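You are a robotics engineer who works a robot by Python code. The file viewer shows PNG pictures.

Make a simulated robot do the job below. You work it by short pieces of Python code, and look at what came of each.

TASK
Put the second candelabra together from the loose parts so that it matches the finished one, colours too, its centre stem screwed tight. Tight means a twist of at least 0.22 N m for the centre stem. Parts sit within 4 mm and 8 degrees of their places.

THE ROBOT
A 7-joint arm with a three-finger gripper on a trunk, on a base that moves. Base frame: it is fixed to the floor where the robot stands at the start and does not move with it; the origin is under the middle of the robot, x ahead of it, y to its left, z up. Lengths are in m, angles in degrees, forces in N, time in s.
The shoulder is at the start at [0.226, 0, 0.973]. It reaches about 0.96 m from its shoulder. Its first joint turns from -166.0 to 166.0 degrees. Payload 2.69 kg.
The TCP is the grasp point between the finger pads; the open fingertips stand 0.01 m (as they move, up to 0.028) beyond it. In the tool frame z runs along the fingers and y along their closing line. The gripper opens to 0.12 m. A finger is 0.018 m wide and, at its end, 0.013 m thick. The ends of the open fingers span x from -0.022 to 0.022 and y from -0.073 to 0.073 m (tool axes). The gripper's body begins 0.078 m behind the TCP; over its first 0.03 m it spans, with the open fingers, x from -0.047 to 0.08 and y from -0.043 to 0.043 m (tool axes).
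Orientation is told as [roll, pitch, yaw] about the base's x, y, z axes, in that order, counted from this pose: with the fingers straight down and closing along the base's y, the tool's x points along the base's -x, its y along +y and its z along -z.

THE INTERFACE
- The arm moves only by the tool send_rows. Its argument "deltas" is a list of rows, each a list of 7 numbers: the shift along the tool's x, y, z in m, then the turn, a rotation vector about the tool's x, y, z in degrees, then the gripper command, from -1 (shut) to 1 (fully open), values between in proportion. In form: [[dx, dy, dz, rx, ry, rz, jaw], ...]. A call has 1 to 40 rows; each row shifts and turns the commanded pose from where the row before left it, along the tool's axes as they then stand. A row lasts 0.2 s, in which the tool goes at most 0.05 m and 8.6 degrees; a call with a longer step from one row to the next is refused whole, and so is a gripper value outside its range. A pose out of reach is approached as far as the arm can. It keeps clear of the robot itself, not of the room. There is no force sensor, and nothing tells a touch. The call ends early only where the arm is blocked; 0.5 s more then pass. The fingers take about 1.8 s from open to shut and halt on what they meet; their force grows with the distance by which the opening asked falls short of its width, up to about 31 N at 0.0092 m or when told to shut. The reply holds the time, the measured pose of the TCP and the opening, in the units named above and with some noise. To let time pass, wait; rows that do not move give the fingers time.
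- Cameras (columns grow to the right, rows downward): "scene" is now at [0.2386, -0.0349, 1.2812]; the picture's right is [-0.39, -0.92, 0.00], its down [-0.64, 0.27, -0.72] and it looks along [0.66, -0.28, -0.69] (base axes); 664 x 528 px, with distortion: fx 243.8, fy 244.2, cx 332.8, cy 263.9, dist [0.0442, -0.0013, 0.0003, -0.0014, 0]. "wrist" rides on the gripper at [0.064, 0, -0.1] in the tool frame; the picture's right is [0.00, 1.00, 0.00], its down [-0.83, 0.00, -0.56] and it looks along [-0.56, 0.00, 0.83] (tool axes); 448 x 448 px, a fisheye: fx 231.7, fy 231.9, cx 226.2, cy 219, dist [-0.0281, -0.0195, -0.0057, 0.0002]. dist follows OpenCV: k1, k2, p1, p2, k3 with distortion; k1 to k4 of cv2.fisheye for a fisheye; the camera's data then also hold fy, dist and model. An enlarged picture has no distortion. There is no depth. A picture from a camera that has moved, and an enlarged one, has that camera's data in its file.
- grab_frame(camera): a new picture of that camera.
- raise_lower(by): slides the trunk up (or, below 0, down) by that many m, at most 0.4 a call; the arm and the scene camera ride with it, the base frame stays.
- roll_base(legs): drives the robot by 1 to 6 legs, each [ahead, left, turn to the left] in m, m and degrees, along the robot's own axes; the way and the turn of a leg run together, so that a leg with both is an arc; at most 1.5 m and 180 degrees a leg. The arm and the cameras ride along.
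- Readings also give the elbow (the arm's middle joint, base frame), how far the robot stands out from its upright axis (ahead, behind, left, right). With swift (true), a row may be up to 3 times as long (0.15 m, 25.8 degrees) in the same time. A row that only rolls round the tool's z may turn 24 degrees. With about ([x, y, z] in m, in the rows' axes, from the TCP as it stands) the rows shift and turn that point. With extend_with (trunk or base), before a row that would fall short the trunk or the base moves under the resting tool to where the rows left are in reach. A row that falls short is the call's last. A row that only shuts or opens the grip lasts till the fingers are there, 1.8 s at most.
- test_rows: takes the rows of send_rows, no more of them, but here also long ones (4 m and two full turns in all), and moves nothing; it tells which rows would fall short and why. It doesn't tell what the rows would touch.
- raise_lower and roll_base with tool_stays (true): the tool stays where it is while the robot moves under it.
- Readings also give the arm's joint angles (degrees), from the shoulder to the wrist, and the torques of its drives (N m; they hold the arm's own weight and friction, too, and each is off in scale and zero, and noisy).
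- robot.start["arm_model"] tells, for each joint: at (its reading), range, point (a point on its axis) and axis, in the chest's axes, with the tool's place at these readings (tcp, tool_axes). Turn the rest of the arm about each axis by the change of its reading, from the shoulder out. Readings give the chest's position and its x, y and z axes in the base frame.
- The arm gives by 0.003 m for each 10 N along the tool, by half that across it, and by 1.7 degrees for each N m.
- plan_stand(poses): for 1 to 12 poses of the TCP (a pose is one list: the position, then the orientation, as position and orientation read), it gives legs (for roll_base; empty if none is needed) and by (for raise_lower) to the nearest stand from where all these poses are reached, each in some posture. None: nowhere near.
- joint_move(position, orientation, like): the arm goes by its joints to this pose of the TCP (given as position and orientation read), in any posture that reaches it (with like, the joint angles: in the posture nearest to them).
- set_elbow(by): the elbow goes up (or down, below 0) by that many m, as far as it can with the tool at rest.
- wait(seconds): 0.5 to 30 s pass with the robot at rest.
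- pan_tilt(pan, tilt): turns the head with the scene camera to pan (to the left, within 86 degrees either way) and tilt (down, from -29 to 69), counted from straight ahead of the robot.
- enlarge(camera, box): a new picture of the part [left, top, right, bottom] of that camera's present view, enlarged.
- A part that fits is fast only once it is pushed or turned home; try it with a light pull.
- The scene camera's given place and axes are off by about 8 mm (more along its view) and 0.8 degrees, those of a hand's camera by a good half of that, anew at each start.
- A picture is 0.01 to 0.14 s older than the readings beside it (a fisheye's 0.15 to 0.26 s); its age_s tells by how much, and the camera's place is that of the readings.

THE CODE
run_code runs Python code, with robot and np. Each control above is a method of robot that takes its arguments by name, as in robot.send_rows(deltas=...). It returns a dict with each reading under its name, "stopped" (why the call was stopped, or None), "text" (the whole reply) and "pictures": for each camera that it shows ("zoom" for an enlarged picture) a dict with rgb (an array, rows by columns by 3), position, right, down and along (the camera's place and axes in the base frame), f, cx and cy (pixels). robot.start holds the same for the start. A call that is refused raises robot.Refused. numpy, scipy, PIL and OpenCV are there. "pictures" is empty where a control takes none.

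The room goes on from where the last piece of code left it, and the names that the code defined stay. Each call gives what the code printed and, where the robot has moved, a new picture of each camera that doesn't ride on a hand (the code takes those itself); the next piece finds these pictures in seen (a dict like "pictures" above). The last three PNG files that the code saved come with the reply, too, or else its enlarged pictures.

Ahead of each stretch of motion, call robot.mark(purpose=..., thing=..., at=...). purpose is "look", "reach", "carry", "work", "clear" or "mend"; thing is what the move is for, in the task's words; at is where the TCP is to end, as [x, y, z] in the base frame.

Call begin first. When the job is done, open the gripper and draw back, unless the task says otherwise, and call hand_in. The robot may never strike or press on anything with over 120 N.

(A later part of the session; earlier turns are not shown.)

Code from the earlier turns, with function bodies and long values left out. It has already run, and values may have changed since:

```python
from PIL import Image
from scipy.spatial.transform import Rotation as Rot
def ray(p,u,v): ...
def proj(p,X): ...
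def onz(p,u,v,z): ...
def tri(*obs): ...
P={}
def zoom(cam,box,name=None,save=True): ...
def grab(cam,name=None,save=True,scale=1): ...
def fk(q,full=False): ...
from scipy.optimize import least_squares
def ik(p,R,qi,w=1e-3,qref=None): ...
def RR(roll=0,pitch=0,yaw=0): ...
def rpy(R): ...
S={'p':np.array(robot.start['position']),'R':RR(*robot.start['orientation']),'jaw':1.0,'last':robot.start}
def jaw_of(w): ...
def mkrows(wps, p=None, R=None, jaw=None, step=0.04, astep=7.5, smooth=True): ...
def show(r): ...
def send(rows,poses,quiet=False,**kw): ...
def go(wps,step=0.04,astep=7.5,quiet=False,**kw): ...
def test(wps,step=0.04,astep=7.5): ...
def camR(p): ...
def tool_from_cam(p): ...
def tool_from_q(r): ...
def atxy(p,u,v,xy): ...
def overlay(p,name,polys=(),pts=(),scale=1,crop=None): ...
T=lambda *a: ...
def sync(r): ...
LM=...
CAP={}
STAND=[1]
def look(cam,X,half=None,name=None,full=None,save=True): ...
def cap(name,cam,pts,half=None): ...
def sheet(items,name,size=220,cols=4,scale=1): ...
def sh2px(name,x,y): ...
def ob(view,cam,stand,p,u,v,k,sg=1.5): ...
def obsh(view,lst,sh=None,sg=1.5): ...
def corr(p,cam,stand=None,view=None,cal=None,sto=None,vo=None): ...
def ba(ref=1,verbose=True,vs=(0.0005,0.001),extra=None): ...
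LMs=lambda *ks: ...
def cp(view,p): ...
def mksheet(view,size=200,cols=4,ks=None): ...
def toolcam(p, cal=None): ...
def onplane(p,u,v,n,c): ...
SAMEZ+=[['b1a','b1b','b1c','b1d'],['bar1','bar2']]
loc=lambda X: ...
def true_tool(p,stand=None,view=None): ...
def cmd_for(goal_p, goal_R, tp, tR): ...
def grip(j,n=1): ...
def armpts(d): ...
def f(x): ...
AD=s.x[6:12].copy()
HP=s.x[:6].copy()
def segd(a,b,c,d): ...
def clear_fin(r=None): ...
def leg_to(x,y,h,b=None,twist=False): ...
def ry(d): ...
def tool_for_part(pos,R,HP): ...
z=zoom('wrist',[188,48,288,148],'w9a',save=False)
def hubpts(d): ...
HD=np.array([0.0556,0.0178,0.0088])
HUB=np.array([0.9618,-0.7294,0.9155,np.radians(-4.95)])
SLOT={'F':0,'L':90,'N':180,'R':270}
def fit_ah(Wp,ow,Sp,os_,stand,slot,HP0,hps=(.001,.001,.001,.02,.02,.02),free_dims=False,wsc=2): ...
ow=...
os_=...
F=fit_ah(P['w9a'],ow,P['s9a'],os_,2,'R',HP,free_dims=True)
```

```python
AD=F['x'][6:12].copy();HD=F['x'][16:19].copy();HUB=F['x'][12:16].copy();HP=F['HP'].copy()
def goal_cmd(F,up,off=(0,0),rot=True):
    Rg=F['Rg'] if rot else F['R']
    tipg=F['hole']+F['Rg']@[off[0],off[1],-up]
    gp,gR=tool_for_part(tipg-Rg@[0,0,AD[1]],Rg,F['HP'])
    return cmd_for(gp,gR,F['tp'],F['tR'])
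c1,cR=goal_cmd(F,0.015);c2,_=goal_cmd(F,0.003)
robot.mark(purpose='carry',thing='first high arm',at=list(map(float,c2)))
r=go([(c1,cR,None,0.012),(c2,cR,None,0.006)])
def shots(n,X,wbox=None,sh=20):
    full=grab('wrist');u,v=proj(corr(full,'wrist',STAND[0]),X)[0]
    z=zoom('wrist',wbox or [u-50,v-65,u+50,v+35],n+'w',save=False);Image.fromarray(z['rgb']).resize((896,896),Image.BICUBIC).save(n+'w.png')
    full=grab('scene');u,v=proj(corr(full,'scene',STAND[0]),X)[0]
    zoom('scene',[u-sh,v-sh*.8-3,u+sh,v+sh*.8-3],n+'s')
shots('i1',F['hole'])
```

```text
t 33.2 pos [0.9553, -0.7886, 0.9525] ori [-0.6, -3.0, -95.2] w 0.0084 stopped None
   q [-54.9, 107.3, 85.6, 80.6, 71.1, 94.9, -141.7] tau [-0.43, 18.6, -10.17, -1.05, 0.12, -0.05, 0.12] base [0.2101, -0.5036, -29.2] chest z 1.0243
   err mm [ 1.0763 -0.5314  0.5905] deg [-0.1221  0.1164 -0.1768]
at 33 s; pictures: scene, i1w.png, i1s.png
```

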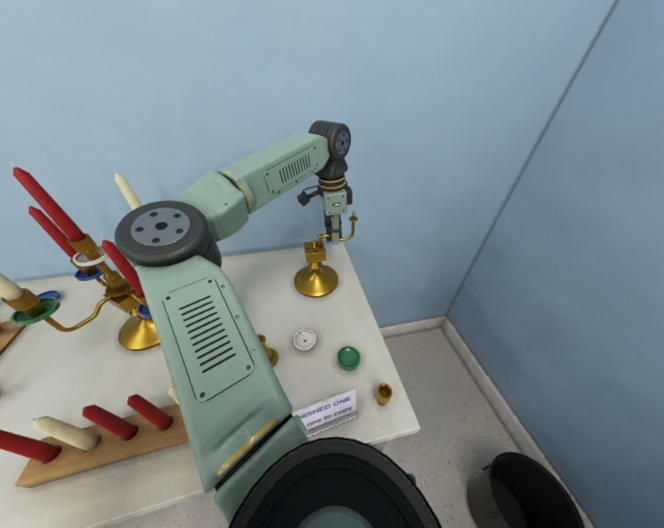

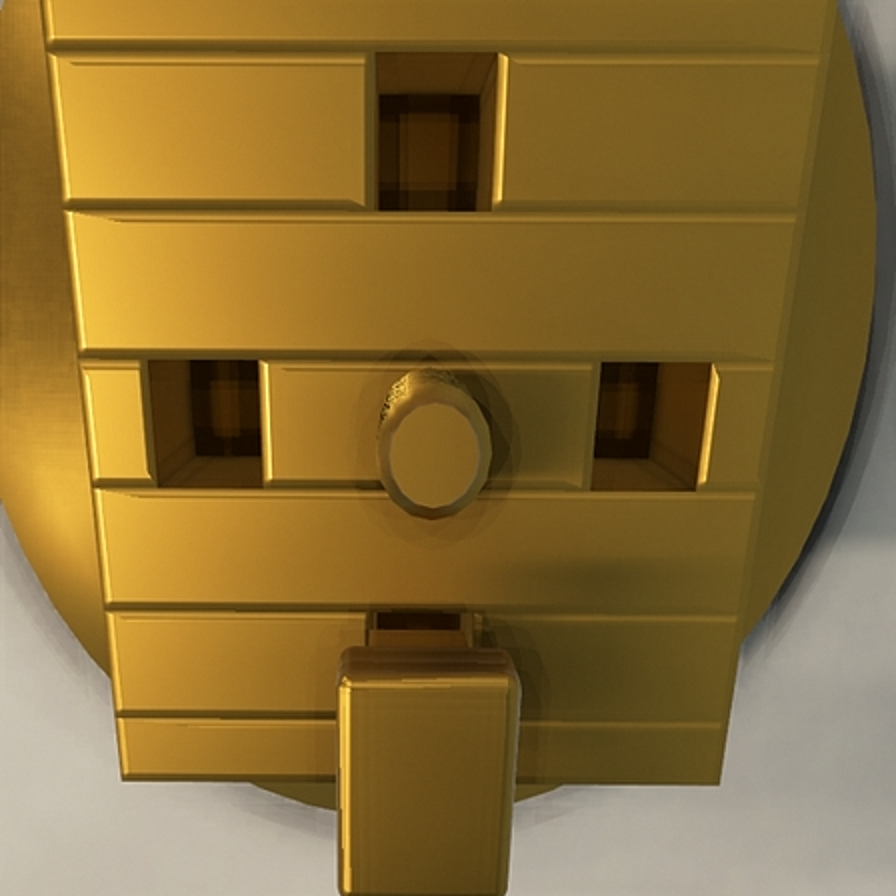

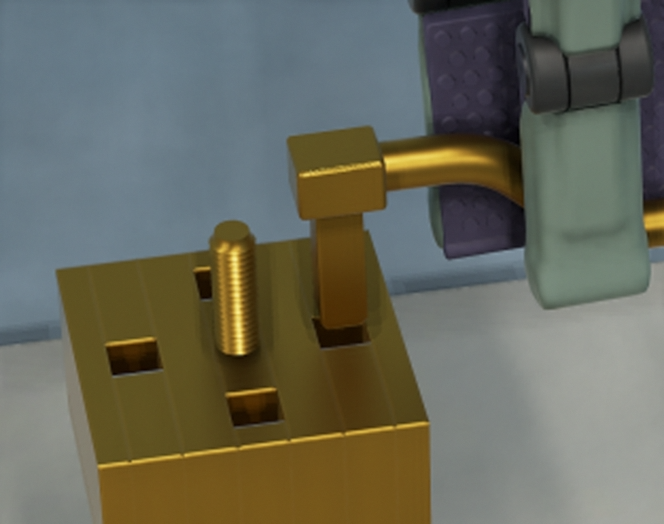

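```python
ow=[('Hnr',122,783),('Hfr',720,785),('Lnl',374,53),('Lfl',498,53),('Lnr',376,211),('Lfr',490,211),('Nnl',148,360),('Nfl',259,360),('Nfr',263,488),('Nnr',159,487),('Fnl',599,362),('Ffl',713,363),('Ffr',696,491),('Fnr',593,491),('Rnl',375,611),('Rfl',474,612),
    ('piL',369,630),('piR',462,630),('tiL',337,680),('tiR',520,680)]
os_=[('Hfl',56,269),('Hfr',368,231),('Hnr',429,421),('Hnl',99,464),('Lfl',106,342),('Lfr',156,337),('Lnr',162,371),('Lnl',111,377),('Rnr',369,343),('Rnl',319,348),('Nfl',227,393),('Nfr',277,388),('Nnr',284,422),('Nnl',232,428),
     ('piL',321,329),('poL',367,324),('tiL',293,174),('toL',383,163),('toR',374,126),('tiR',287,136),('biL',299,221),('boL',387,209)]
F=fit_ah(P['i1w'],ow,P['i1s'],os_,2,'R',HP,hps=(3e-4,3e-4,5e-4,.005,.005,.005))
```

```text
rms 1.23 worst [('Nfl', np.float64(2.0)), ('poL', np.float64(2.3)), ('tiL', np.float64(3.1)), ('boL', np.float64(2.1))]
HP [40.3495  0.7657  4.5444] [0.0492 3.1215 0.3567] AD [ 8.096  23.2997  7.1857  7.2937 11.4545  9.6691] HD [55.4929 17.8704  8.6878]
hub [ 0.9605 -0.7305  0.9164] -4.815310102896004 tilt [0.0203 0.0274] scene off [ 0.3808  2.1951 -1.0902]
tip - socket in part axes (inward, side, down) mm [-0.0575 -0.8615 -5.1247] turn deg [ 0.6426 -0.0944  0.3716]
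at 33 s; pictures: none, as the robot has not moved
```

```python
HP=F['HP'].copy()
c1,cR=goal_cmd(F,0.003,rot=False);c2,_=goal_cmd(F,-0.002,rot=False)
r=go([(c1,cR,None,0.003),(c2,cR,None,0.0025)])
shots('i2',F['hole'])
```

```text
t 34.1 pos [0.9562, -0.7864, 0.9453] ori [-0.6, -3.0, -95.2] w 0.0084 stopped None
   q [-55.0, 106.8, 86.0, 81.1, 71.4, 94.3, -141.8] tau [-0.3, 17.9, -10.09, -1.0, 0.14, -0.04, 0.13] base [0.2101, -0.5036, -29.2] chest z 1.0242
   err mm [1.1166 1.6812 0.5259] deg [-0.1221  0.1164 -0.1768]
at 34 s; pictures: scene, i2w.png, i2s.png
```

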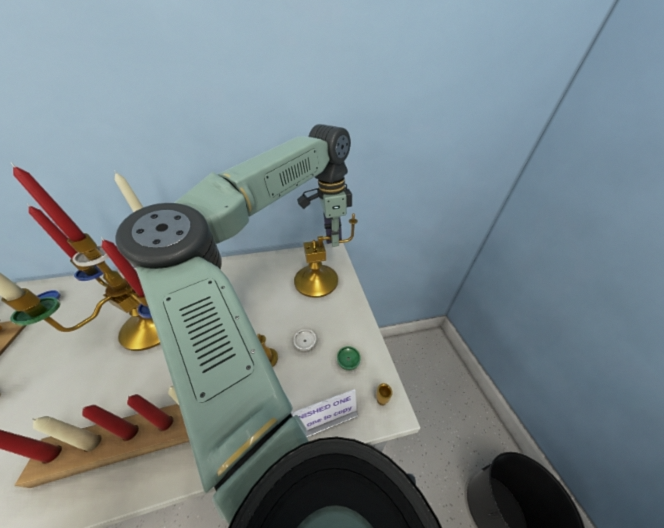

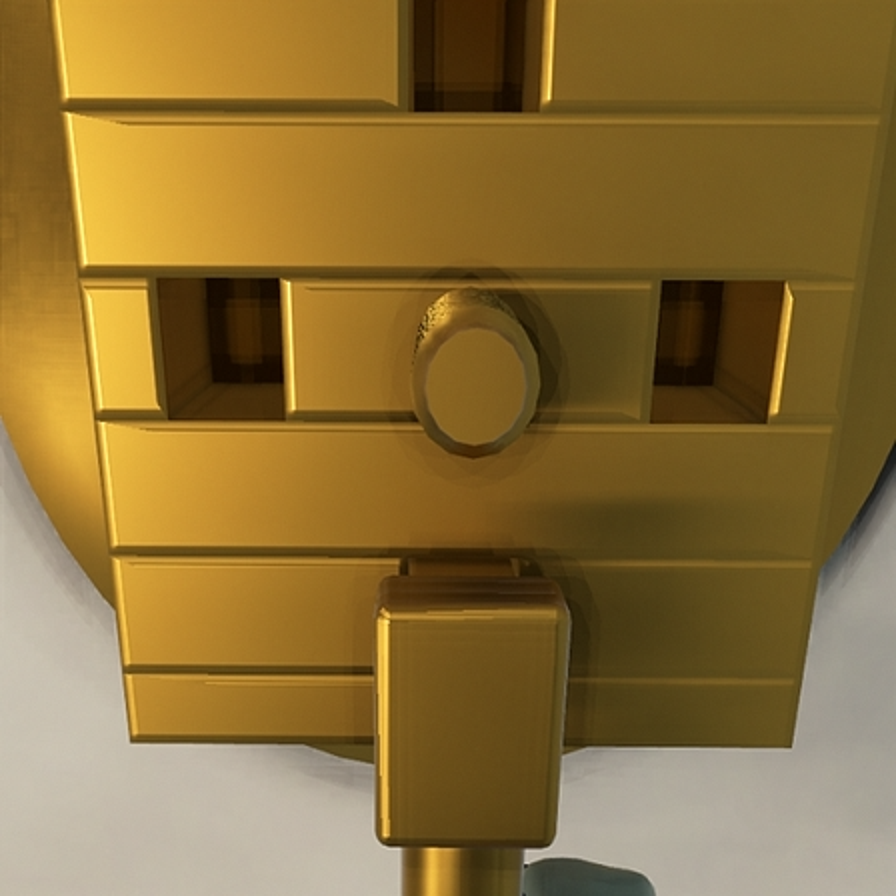

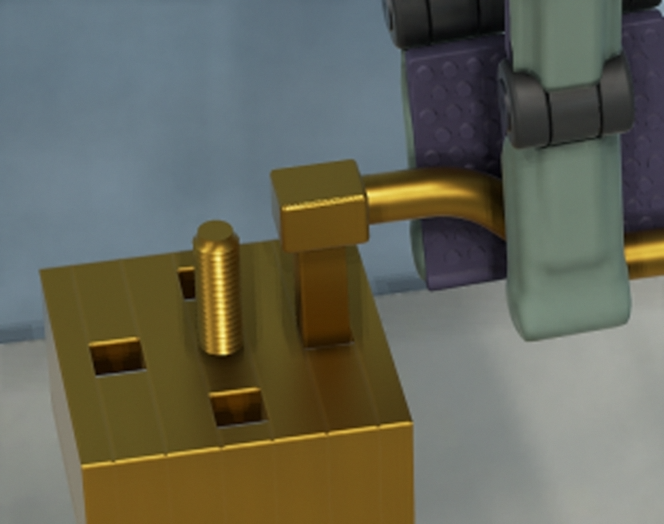

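```python
c3,_=S['p']+[0,0,-0.0222],None
robot.mark(purpose='carry',thing='first high arm',at=list(map(float,c3)))
r=go([(c3,None,None,0.005)])
shots('i3',F['hole'])
```

```text
t 35.4 pos [0.9553, -0.7876, 0.9222] ori [-0.6, -3.0, -95.2] w 0.0084 stopped None
   q [-55.3, 105.4, 87.4, 82.5, 72.7, 92.4, -142.3] tau [-0.78, 17.63, -9.67, -0.45, 0.2, -0.1, 0.2] base [0.2101, -0.5036, -29.2] chest z 1.0243
   err mm [ 0.2166  0.4812 -0.3741] deg [-0.1221  0.1164 -0.1768]
at 35 s; pictures: scene, i3w.png, i3s.png
```

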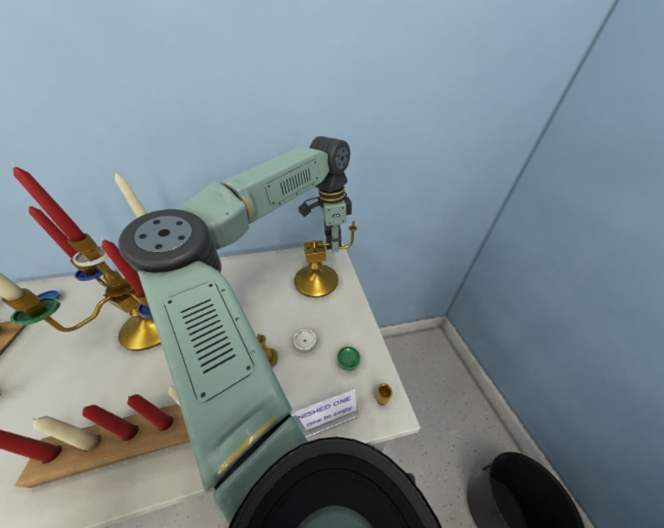

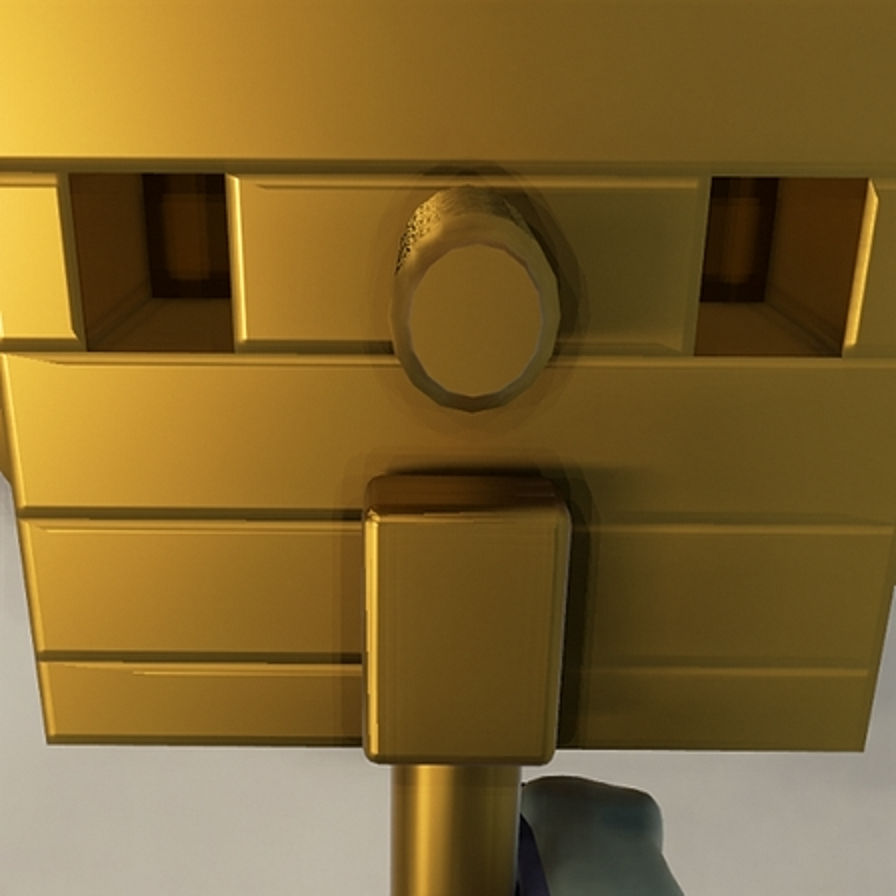

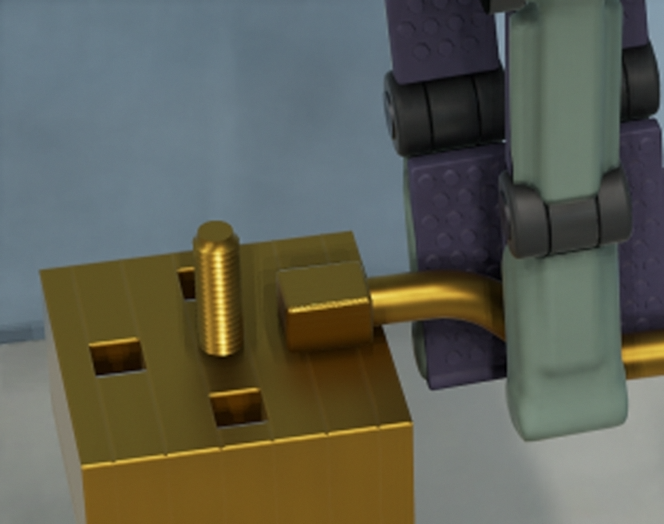

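```python
robot.mark(purpose='work',thing='first high arm: press home and light pull',at=list(map(float,S['p'])))
p0=S['p'].copy()
r=go([(p0+[0,0,-0.003],None,None,0.0015)]);zoom('scene',[301,232,331,256],'a');print(tool_from_cam(grab('wrist'))[0])
r=go([(p0+[0,0,0.002],None,None,0.0025)]);zoom('scene',[301,232,331,256],'b');print(tool_from_cam(grab('wrist'))[0])
```

```text
t 36.1 pos [0.9549, -0.787, 0.9214] ori [-0.5, -3.0, -95.2] w 0.0084 stopped None
   q [-55.3, 105.3, 87.5, 82.6, 72.8, 92.3, -142.4] tau [-0.5, 15.51, -7.72, -0.48, 0.24, 0.08, 0.22] base [0.2101, -0.5036, -29.2] chest z 1.0244
   err mm [-0.1834  1.0812  1.8259] deg [-0.131   0.0169 -0.1717]
[ 0.9569 -0.7879  0.9207]
t 36.8 pos [0.9566, -0.7874, 0.9246] ori [-0.7, -3.3, -95.1] w 0.0084 stopped None
   q [-55.3, 105.5, 87.3, 82.4, 72.5, 92.5, -142.3] tau [-0.26, 18.46, -10.5, -1.01, 0.17, -0.01, 0.16] base [0.2101, -0.5036, -29.2] chest z 1.0242
   err mm [1.5166 0.6812 0.0259] deg [-0.4122  0.2422 -0.0825]
[ 0.9566 -0.7886  0.9226]
at 37 s; pictures: scene, a.png, b.png
```

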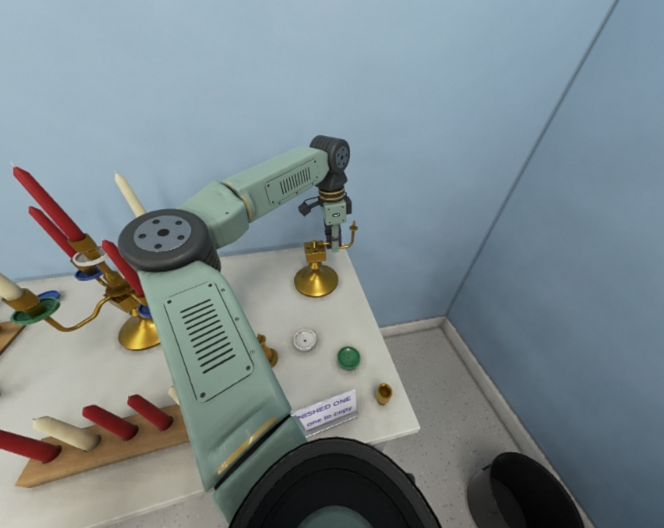

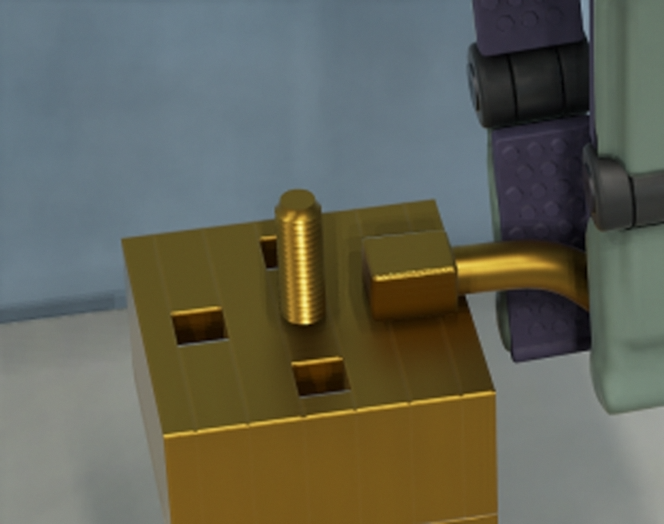

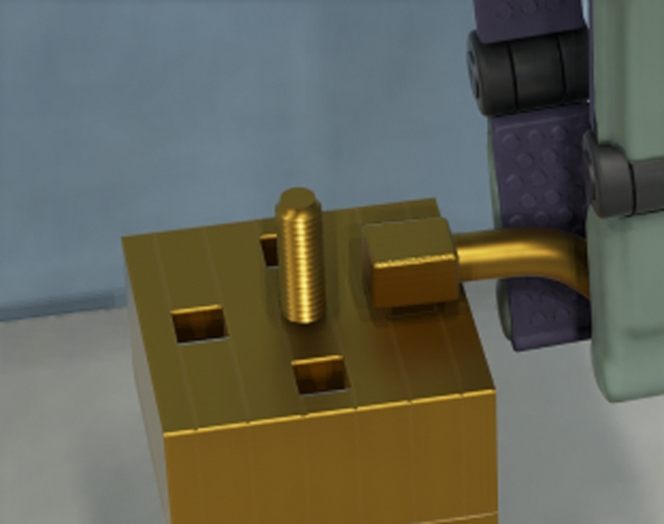

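```python
r=go([(p0+[0,0,-0.0005],None,None,0.003)],quiet=True)
def Rz(d): return Rot.from_rotvec([0,0,np.radians(d)]).as_matrix()
def rel(ahead,left,z,b=None):
    b=S['last']['robot x, y, heading'] if b is None else b
    return np.array([b[0],b[1],0])+Rz(b[2])@[ahead,left,0]+[0,0,z]
def roll_to(x,y,h,stand=None):
    # keeps the commanded pose in step with the base
    l=leg_to(x,y,h,twist=True);r=robot.roll_base(legs=[l]);show(r);sync(r);STAND[0]+=1;return r
robot.mark(purpose='clear',thing='first high arm',at=list(map(float,rel(0.50,0.03,1.04))))
grip(jaw_of(0.034))
wps=[(S['p']+[0,0,0.06],None,None,0.025),([0.87,-0.775,1.03],RR(0,0,255)),(rel(0.50,0.03,1.04),RR(0,0,233))]
r=go(wps);print(clear_fin())
look('scene',HUB[:3]+[0,-0.03,0],40,'c')
robot.mark(purpose='reach',thing='first low arm in the rack',at=[0.915,0.095,0.94])
r=roll_to(0.19,-0.07,0);print(clear_fin())
```

```text
t 38.1 pos [0.9563, -0.7878, 0.9214] ori [-0.6, -3.1, -95.1] w 0.0335 stopped None
   q [-55.3, 105.3, 87.5, 82.6, 72.7, 92.3, -142.3] tau [-0.32, 17.4, -9.93, -0.61, 0.21, -0.04, 0.16] base [0.2101, -0.5036, -29.2] chest z 1.0242
t 41.0 pos [0.6607, -0.7202, 1.0413] ori [0.4, 0.1, -126.8] w 0.0335 stopped None
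   q [-81.0, 111.7, 51.2, 129.5, 48.2, 102.3, -143.3] tau [0.13, 8.73, -6.16, -4.04, 0.2, 0.13, 0.18] base [0.2101, -0.5036, -29.2] chest z 1.0237
   err mm [-0.4968  1.1422  1.3   ] deg [-0.1602 -0.3799  0.1997]
([np.float64(0.243), np.float64(0.243), np.float64(0.407)], array([ 0.633, -0.373,  1.177]))
t 44.9 pos [0.6893, -0.0447, 1.0409] ori [0.0, 0.0, -97.3] w 0.0335 stopped None
   q [-80.9, 111.6, 51.5, 129.3, 48.1, 102.4, -143.3] tau [-0.37, 9.3, -6.39, -3.99, 0.3, 0.07, 0.16] base [0.1918, -0.0814, 0.2] chest z 1.0243
([np.float64(0.468), np.float64(0.28), np.float64(0.243)], array([0.497, 0.244, 1.177]))
at 45 s; pictures: scene, c.png
```

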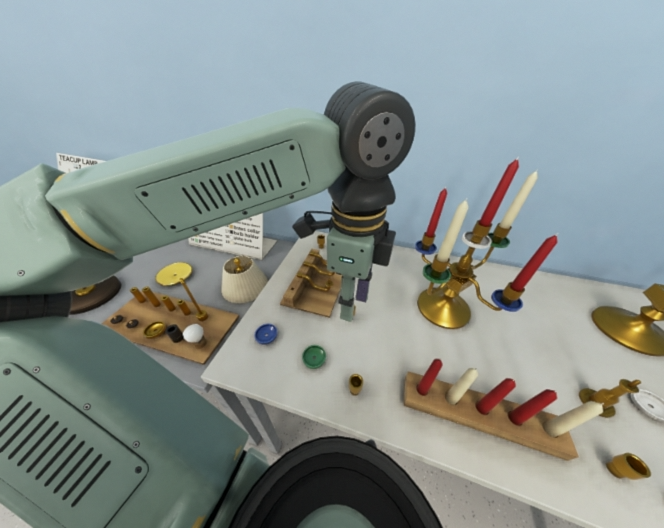

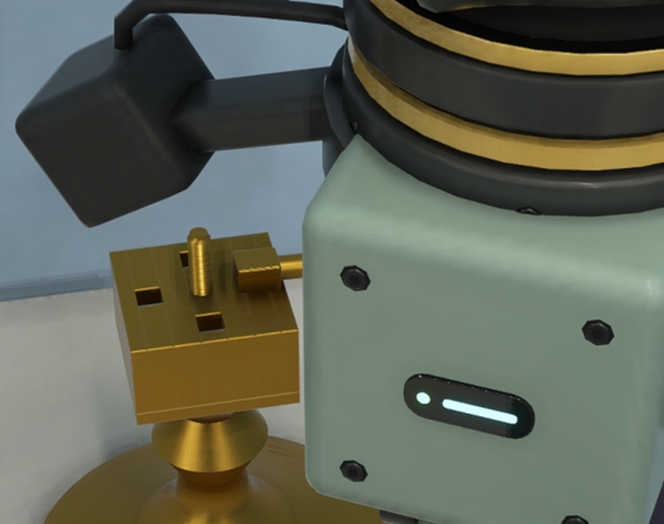

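```python
bc=(LM['b1a']+LM['b1b']+LM['b1c']+LM['b1d'])/4;RK=np.array([np.cos(np.radians(-4.85)),np.sin(np.radians(-4.85)),0]);EO=np.cross(RK,[0,0,1])
BC=[bc+i*0.0516*RK for i in range(4)]
def near(n,X,half=50,up=2):
    full=grab('wrist');u,v=proj(corr(full,'wrist',STAND[0]),X)[0]
    u=np.clip(u,half,448-half);v=np.clip(v,half,448-half)
    z=zoom('wrist',[u-half,v-half,u+half,v+half],n,save=False);Image.fromarray(z['rgb']).resize((448*up,448*up),Image.BICUBIC).save(n+'.png');return z
def wp(n,u,v,z,sc=2): return onz(corr(P[n],'wrist',STAND[0]),(u+.5)/sc-.5,(v+.5)/sc-.5,z)
g=BC[1]+0.039*EO
r=go([([0.80,0.03,1.02],RR(0,0,264)),([0.89,0.083,0.97],RR(0,0,265.1)),([g[0],g[1],0.92],None,None,0.03),([g[0],g[1],0.88],None,None,0.02)])
near('k2',BC[1]+0.015*EO,60)
```

```text
t 47.6 pos [0.9181, 0.0933, 0.8799] ori [0.0, -0.2, -94.8] w 0.0335 stopped None
   q [-66.9, 98.2, 83.8, 95.9, 80.9, 95.2, -114.8] tau [-0.68, 16.75, -10.61, 0.6, 0.3, 0.01, 0.14] base [0.1917, -0.0811, 0.2] chest z 1.0223
   err mm [ 2.5915 -0.2858 -0.1   ] deg [-0.1993  0.0169  0.1   ]
at 48 s; pictures: scene, k2.png
```

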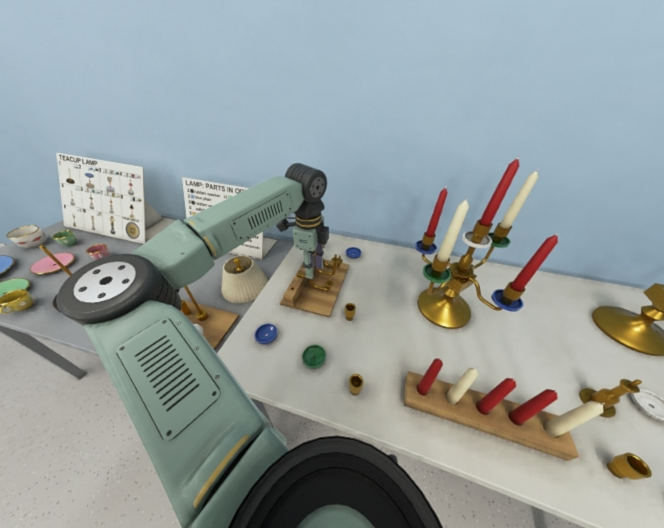

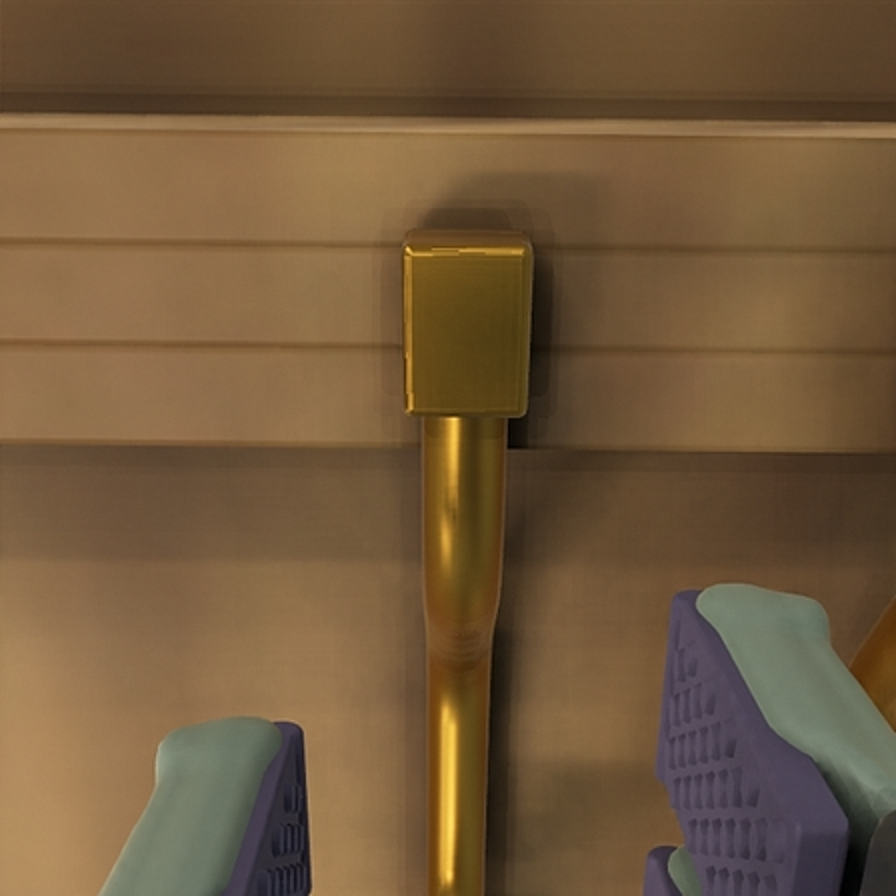

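```python
def pick_arm(n,corners,ztcp,what):
    c=np.mean([wp(n,u,v,0.8349) for u,v in corners],0);tp,tR=true_tool(P[n],STAND[0])
    print('block',c,'size',np.linalg.norm(wp(n,*corners[0],0.8349)-wp(n,*corners[1],0.8349)),'in tool',tR.T@(c-tp)*1e3)
    gR=RR(0,0,265.1);gp=c-gR@[0.040,0.0005,0];gp[2]=ztcp
    cpos,cR=cmd_for(gp,gR,tp,tR)
    robot.mark(purpose='reach',thing=what,at=list(map(float,gp)))
    m=cpos.copy();m[2]+=0.03
    go([(m,cR,None,0.02),(cpos,cR,None,0.015)],quiet=True)
    r=grip(-1)
    if not 0.006<r['width']<0.012: return False
    robot.mark(purpose='carry',thing=what,at=list(map(float,gp+[0,0,0.075])))
    go([(S['p']+[0,0,0.03],None,None,0.01),(S['p']+[0,0,0.075],None,None,0.025)])
    return True
if pick_arm('k2',[(401,247),(535,249),(528,417),(404,416)],0.8195,'first low arm'):
    z=zoom('wrist',[190,85,280,175],'a2',save=False);Image.fromarray(z['rgb']).resize((896,896),Image.BICUBIC).save('a2.png')
    look('scene',S['p']+[0,0,0.01],36,'a2s');grab('wrist','w10',scale=2)
```

```text
block [0.9199 0.1335 0.8349] size 0.012128743668146718 in tool [40.3678 -0.8477 44.437 ]
t 49.7 pos [0.9148, 0.0909, 0.8206] ori [-0.2, 0.3, -95.3] w 0.0088 stopped None
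   q [-67.4, 93.4, 88.3, 98.6, 86.7, 91.4, -115.7] tau [-0.18, 16.33, -10.41, 0.7, 0.23, 0.23, 0.17] base [0.1917, -0.0811, 0.2] chest z 1.0229
t 51.2 pos [0.9156, 0.0937, 0.8972] ori [-0.1, 0.4, -95.3] w 0.0088 stopped None
   q [-67.0, 99.3, 82.4, 95.9, 80.2, 96.8, -114.5] tau [0.21, 16.97, -10.78, -0.17, 0.18, 0.14, 0.19] base [0.1917, -0.0811, 0.2] chest z 1.0228
   err mm [ 1.6934 -0.1359  2.2619] deg [ 0.0951  0.193  -0.1274]
at 51 s; pictures: scene, a2.png, a2s.png, w10.png
```

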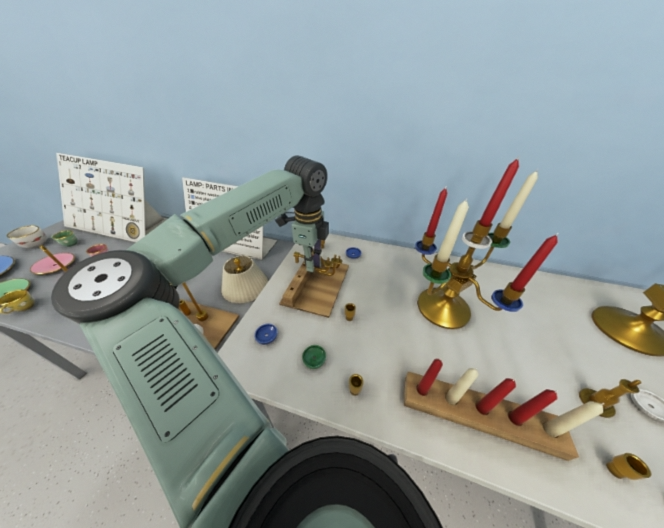

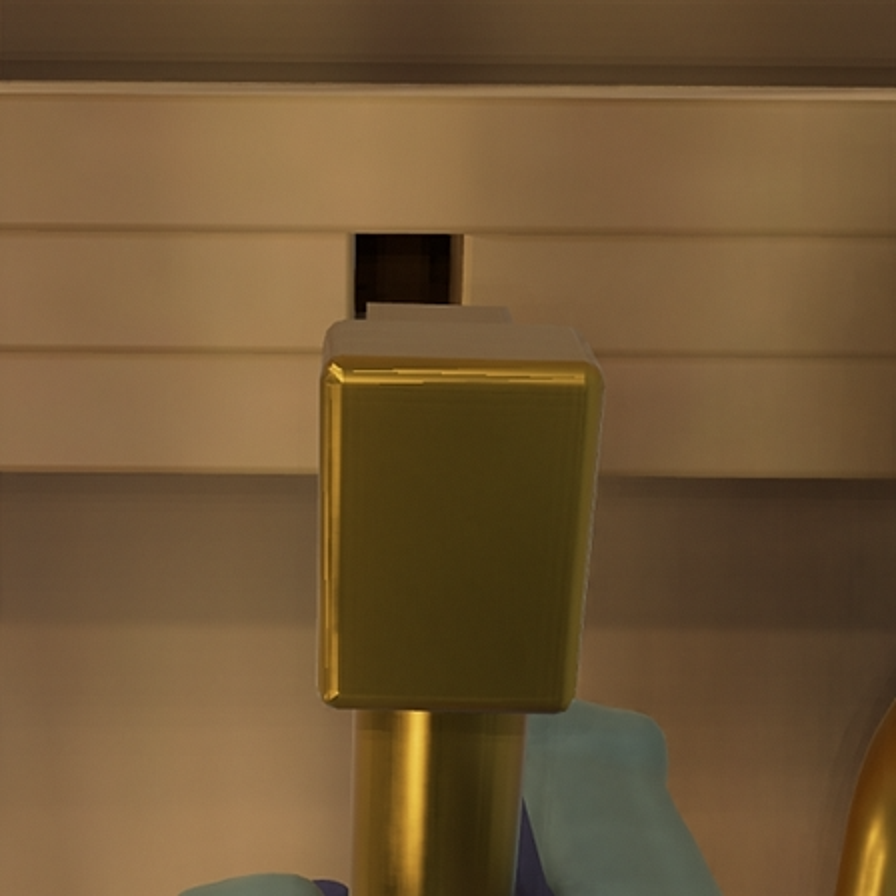

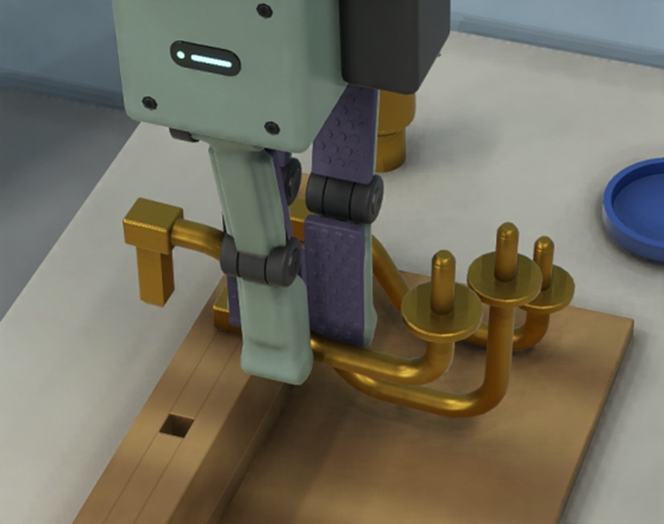

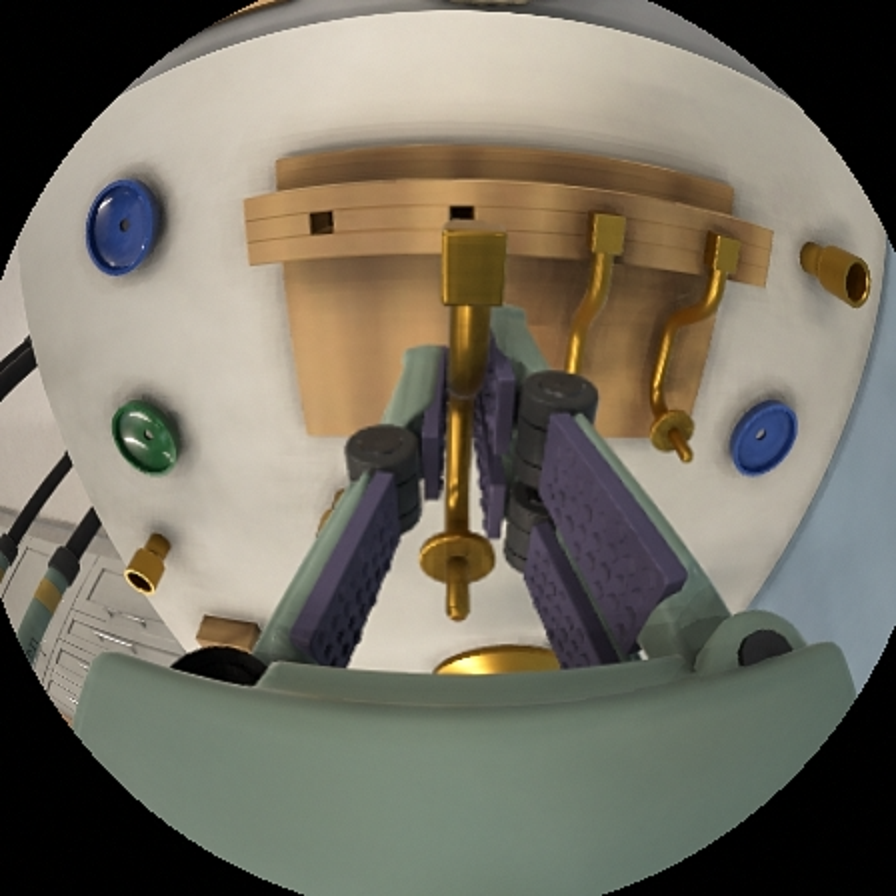

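```python
def fit_hand(Wp,ow,Sp,os_,full,pin,pinz,z0):
    st=STAND[0];W=corr(Wp,'wrist',st);tp,tR=true_tool(Wp,st);Sc=corr(Sp,'scene',st);Fu=corr(full,'wrist',st)
    m0=armpts(AD);m0['pin']=np.array([-0.0912,0,-pinz])
    def f(x):
        R=tR@Rot.from_rotvec(x[3:6]).as_matrix();t=tp+tR@x[:3];res=[]
        for k,u,v in ow: res+=list(proj(W,t+R@m0[k])[0]-[u/2-.25,v/2-.25])
        for k,u,v in os_: res+=list((proj(Sc,t+R@m0[k])[0]+x[6:8]-[u,v])/1.5)
        if pin: res.append((proj(Fu,t+R@(m0['pin']+[0,0,.02]))[0][0]-(pin/2-.25))/0.4)
        res+=list(x[6:8]/10)+[(x[2]-z0)/0.001,(x[4]-0.053)/0.015]
        return np.array(res)
    s=least_squares(f,[.04,0,z0,0,0.05,0,0,0],x_scale=1e-3)
    print('HP',s.x[:3]*1e3,np.degrees(s.x[3:6]),s.x[6:],s.fun.round(1));return s.x[:6].copy()
HP=fit_hand(P['a2'],[('piL',366,303),('piR',510,307),('tiL',320,366),('tiR',604,371),('toL',318,710),('toR',575,714)],
  P['a2s'],[('piL',141,301),('poL',164,307),('tiL',123,220),('tiR',138,197),('toR',183,207),('toL',168,231),('biL',125,243),('boL',169,254),('pin',444,252)],P['w10'],457,0.0235,-0.0065)
# turn from heading 265 down to -5 on the way
wps=[([0.895,0.085,0.965],RR(0,0,245)),([0.80,0.035,1.02],RR(0,0,195)),(rel(0.50,0.03,1.04),RR(0,0,140))]
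test(wps,astep=8.4)
robot.mark(purpose='carry',thing='first low arm',at=[1.02,-0.735,0.98])
r=go(wps,astep=8.4);print(clear_fin())
r=roll_to(0.215,-0.505,-30);print(clear_fin())
```

```text
HP [42.716   1.4727 -7.5611] [-0.2588  2.4418  1.2633] [-0.8547 -1.844 ] [-0.2  0.1 -0.2  0.1  1.5 -1.4 -0.3  0.   0.6  0.  -2.1  1.3 -0.3 -0.6  0.5 -0.2 -0.3 -0.8  0.7 -0.7  0.3  0.3 -0.4 -0.2 -0.4  0.4 -0.1  0.9  0.1
  0.8  1.5 -0.1 -0.2 -1.1 -0.7]
16 every row is in reach
t 54.8 pos [0.6912, -0.0491, 1.0405] ori [0.0, -0.2, 139.8] w 0.0088 stopped None
   q [-76.8, 108.6, 50.9, 128.9, 49.5, 105.5, -24.0] tau [-0.02, 10.04, -6.43, -3.91, 0.17, 0.15, 0.1] base [0.1917, -0.0811, 0.2] chest z 1.0224
   err mm [-0.3922  0.2549  0.5   ] deg [ 0.1288  0.153  -0.2   ]
([np.float64(0.468), np.float64(0.274), np.float64(0.238)], array([0.521, 0.245, 1.158]))
t 58.6 pos [0.6459, -0.7401, 1.0417] ori [0.2, -0.2, 108.9] w 0.0088 stopped None
   q [-76.9, 108.6, 51.0, 128.9, 49.6, 105.5, -24.1] tau [-0.48, 9.41, -7.01, -3.84, 0.22, -0.06, 0.18] base [0.2021, -0.5013, -30.8] chest z 1.0231
([np.float64(0.223), np.float64(0.223), np.float64(0.431)], array([ 0.65 , -0.399,  1.159]))
at 59 s; pictures: scene
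```

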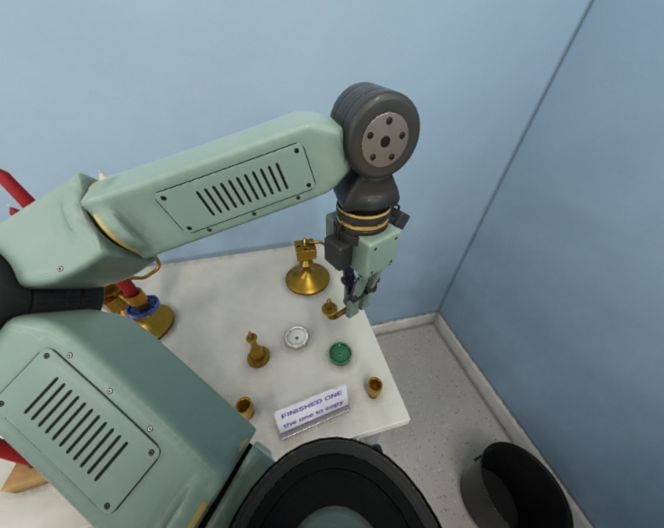

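```python
def hover_arm(slot,via,what):
    hy=np.degrees(HUB[3]);a=np.radians(hy+SLOT[slot]);eo=np.array([np.cos(a),np.sin(a),0]);hole=HUB[:3]+eo*HD[1]
    gp,gR=tool_for_part(hole+[0,0,AD[1]+0.006],RR(0,0,hy+SLOT[slot]),HP)
    tp,tR=true_tool(grab('wrist'),None);c,cR=cmd_for(gp,gR,tp,tR)
    wps=via+[(c+[0,0,0.05],cR),(c+[0,0,0.02],cR,None,0.016),(c,cR,None,0.01)]
    rr=test(wps,astep=8.4)
    if 'every row' not in rr['text']: return None
    robot.mark(purpose='carry',thing=what,at=list(map(float,gp)))
    r=go(wps,astep=8.4);print(clear_fin());return hole
hole=hover_arm('F',[([0.95,-0.735,1.025],RR(0,0,15))],'first low arm')
if hole is not None: shots('i4',hole)
```

```text
19 every row is in reach
t 62.8 pos [1.0202, -0.7344, 0.9403] ori [-0.3, -2.3, -3.9] w 0.0088 stopped None
   q [-54.3, 101.2, 81.9, 66.0, 84.1, 99.9, 140.0] tau [-0.39, 20.7, -9.45, 0.3, 0.25, -0.04, 0.19] base [0.2021, -0.5016, -30.9] chest z 1.0235
   err mm [-0.847  -0.9666 -1.0365] deg [-0.0268  0.0504 -0.0808]
([np.float64(0.193), np.float64(0.193), np.float64(0.36)], array([ 0.735, -0.513,  1.098]))
at 63 s; pictures: scene, i4w.png, i4s.png
```

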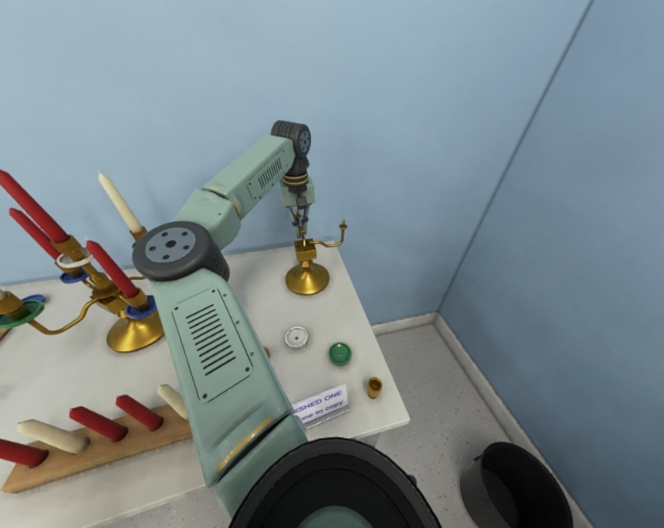

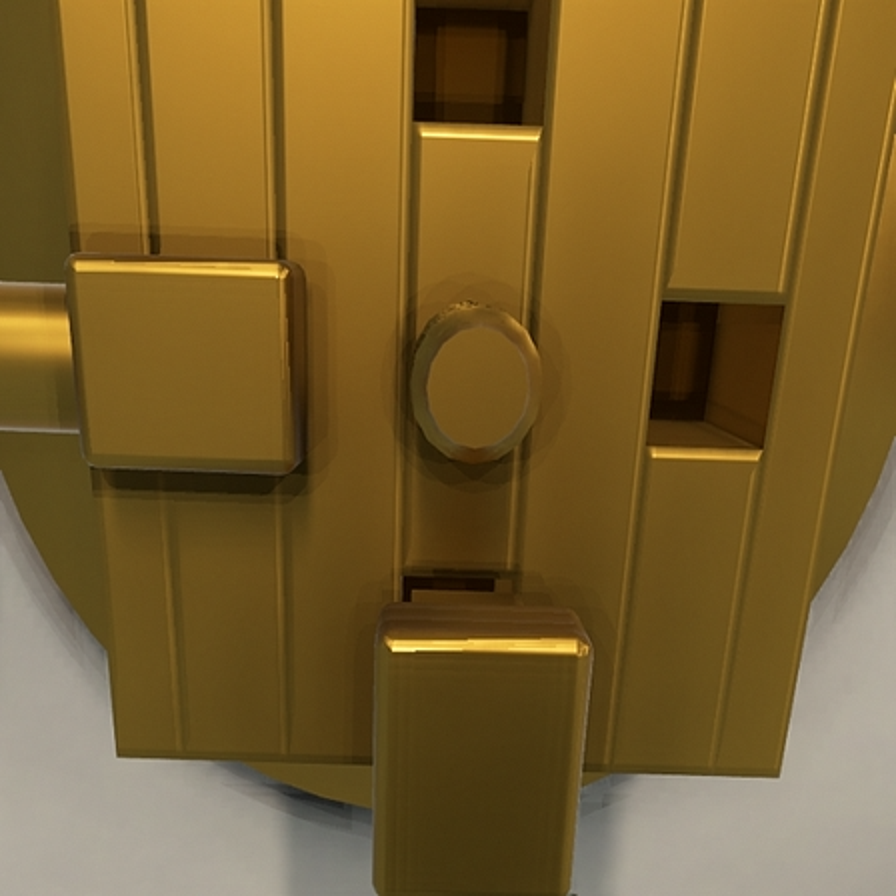

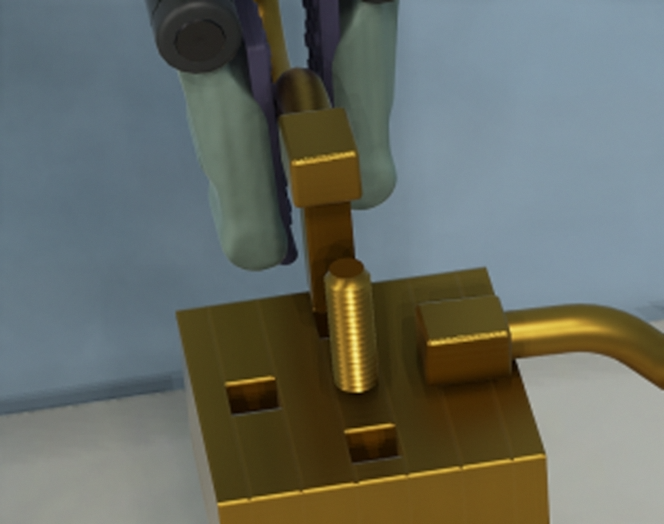

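```python
ow=[('Hfr',117,757),('Hfl',779,778),('Nfr',414,122),('Nfl',542,126),('Lnr',661,301),('Lnl',783,305),('Lfl',763,448),('Lfr',648,446),('Fnr',403,576),('Fnl',511,578),('piL',411,590),('tiL',374,640),('tiR',594,643)]
os_=[('Hfl',176,311),('Hfr',486,267),('Hnr',546,454),('Hnl',220,503),('Lfl',225,381),('Lfr',274,375),('Lnr',280,408),('Lnl',230,415),('Nfl',345,429),('Nfr',394,422),('Nnr',400,456),('Nnl',350,463),('Fnl',317,338),
     ('tiR',292,164),('tiL',357,153),('toR',279,116),('toL',343,107),('biR',299,208),('biL',361,199),('piR',314,313)]
F=fit_ah(P['i4w'],ow,P['i4s'],os_,STAND[0],'F',HP,hps=(3e-4,2e-4,7e-4,.005,.01,.005))
```

```text
rms 1.51 worst [('Nfr', np.float64(2.0)), ('tiL', np.float64(3.1)), ('Hnl', np.float64(2.3)), ('Lfl', np.float64(2.1)), ('Nfl', np.float64(2.1)), ('biL', np.float64(2.1)), ('piR', np.float64(2.4))]
HP [42.6197  1.5875 -6.8923] [-0.2585  2.7964  0.9099] AD [ 8.1057 23.2955  7.1799  7.2893 11.4675  9.667 ] HD [55.4909 17.8807  8.6775]
hub [ 0.9615 -0.7284  0.9146] -5.072585191966958 tilt [-0.0114 -0.0391] scene off [ 0.9988 -0.6012  0.1566]
tip - socket in part axes (inward, side, down) mm [ 0.4566  0.5388 -6.4061] turn deg [ 0.0384  0.5175 -0.4708]
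at 63 s; pictures: none, as the robot has not moved
```

```python
def enter(F,n):
    c1,cR=goal_cmd(F,0.003);c2,_=goal_cmd(F,-0.0025)
    t0=np.array(S['last']['joint torques'])
    r=go([(c1,cR,None,0.004),(c2,cR,None,0.0028)]);print('dtau',np.array(r['joint torques'])-t0)
    shots(n,F['hole'])
HP=F['HP'].copy();enter(F,'i5')
```

```text
t 63.7 pos [1.022, -0.7358, 0.9334] ori [-0.5, -2.7, -4.3] w 0.0088 stopped None
   q [-54.8, 100.5, 82.1, 67.2, 84.6, 98.9, 139.8] tau [-0.3, 20.41, -9.22, 0.93, 0.3, -0.01, 0.1] base [0.2021, -0.5015, -30.9] chest z 1.0235
   err mm [ 0.7431 -1.4387  0.5873] deg [-0.2462  0.1856 -0.0201]
dtau [ 0.09 -0.29  0.23  0.63  0.05  0.03 -0.09]
at 64 s; pictures: scene, i5w.png, i5s.png
```

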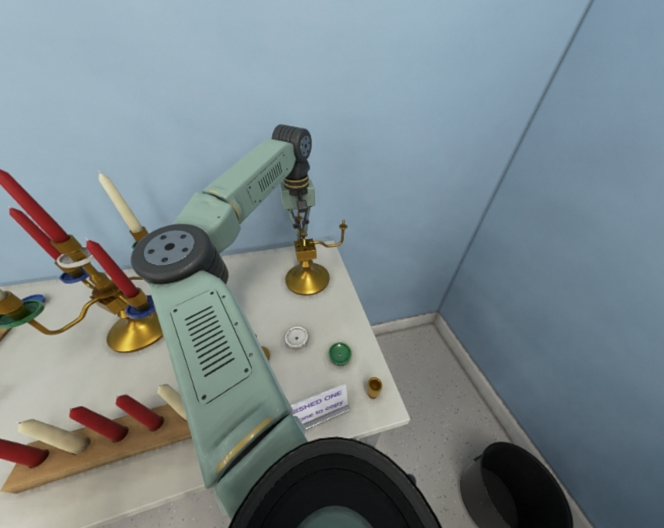

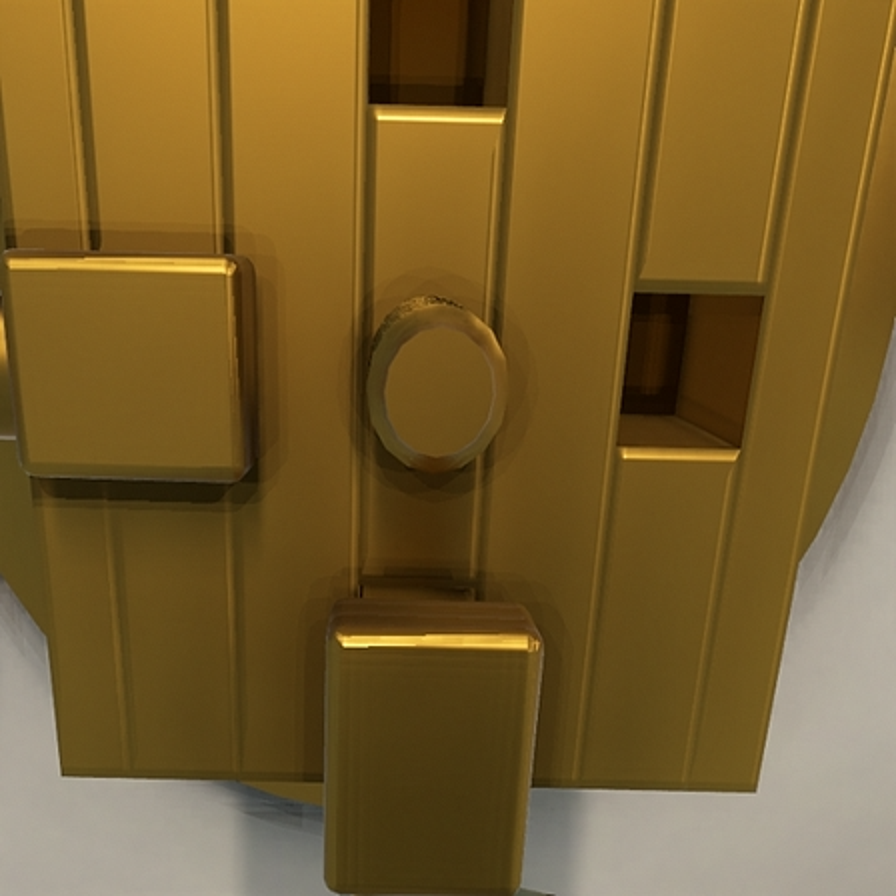

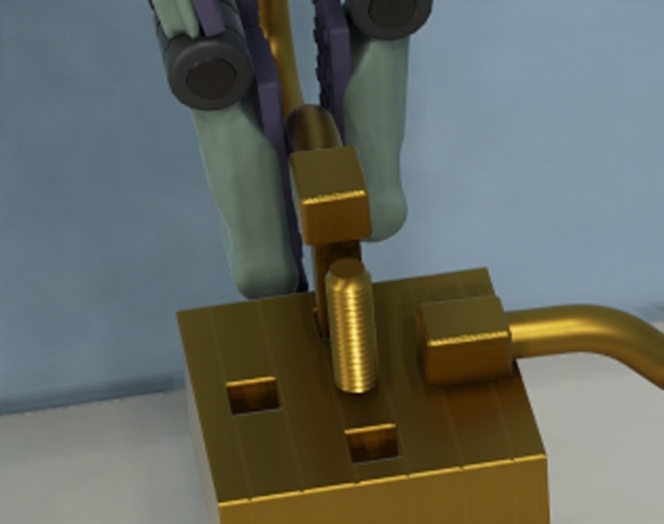

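```python
def home(n):
    t0=np.array(S['last']['joint torques'])
    r=go([(S['p']+[0,0,-0.0218],None,None,0.0055)]);print('dtau',np.array(r['joint torques'])-t0)
    shots(n,F['hole'])
home('i6')
```

```text
t 64.9 pos [1.0212, -0.7384, 0.9089] ori [-0.5, -2.7, -4.4] w 0.0088 stopped None
   q [-55.3, 98.8, 83.2, 68.8, 85.6, 97.2, 139.2] tau [-0.05, 19.91, -9.02, 1.65, -0.07, 0.4, 0.11] base [0.2021, -0.5016, -30.9] chest z 1.0234
   err mm [-0.0569 -4.0387 -2.1127] deg [-0.2461  0.1858 -0.1201]
dtau [ 0.25 -0.5   0.2   0.72 -0.37  0.41  0.01]
at 65 s; pictures: scene, i6w.png, i6s.png
```

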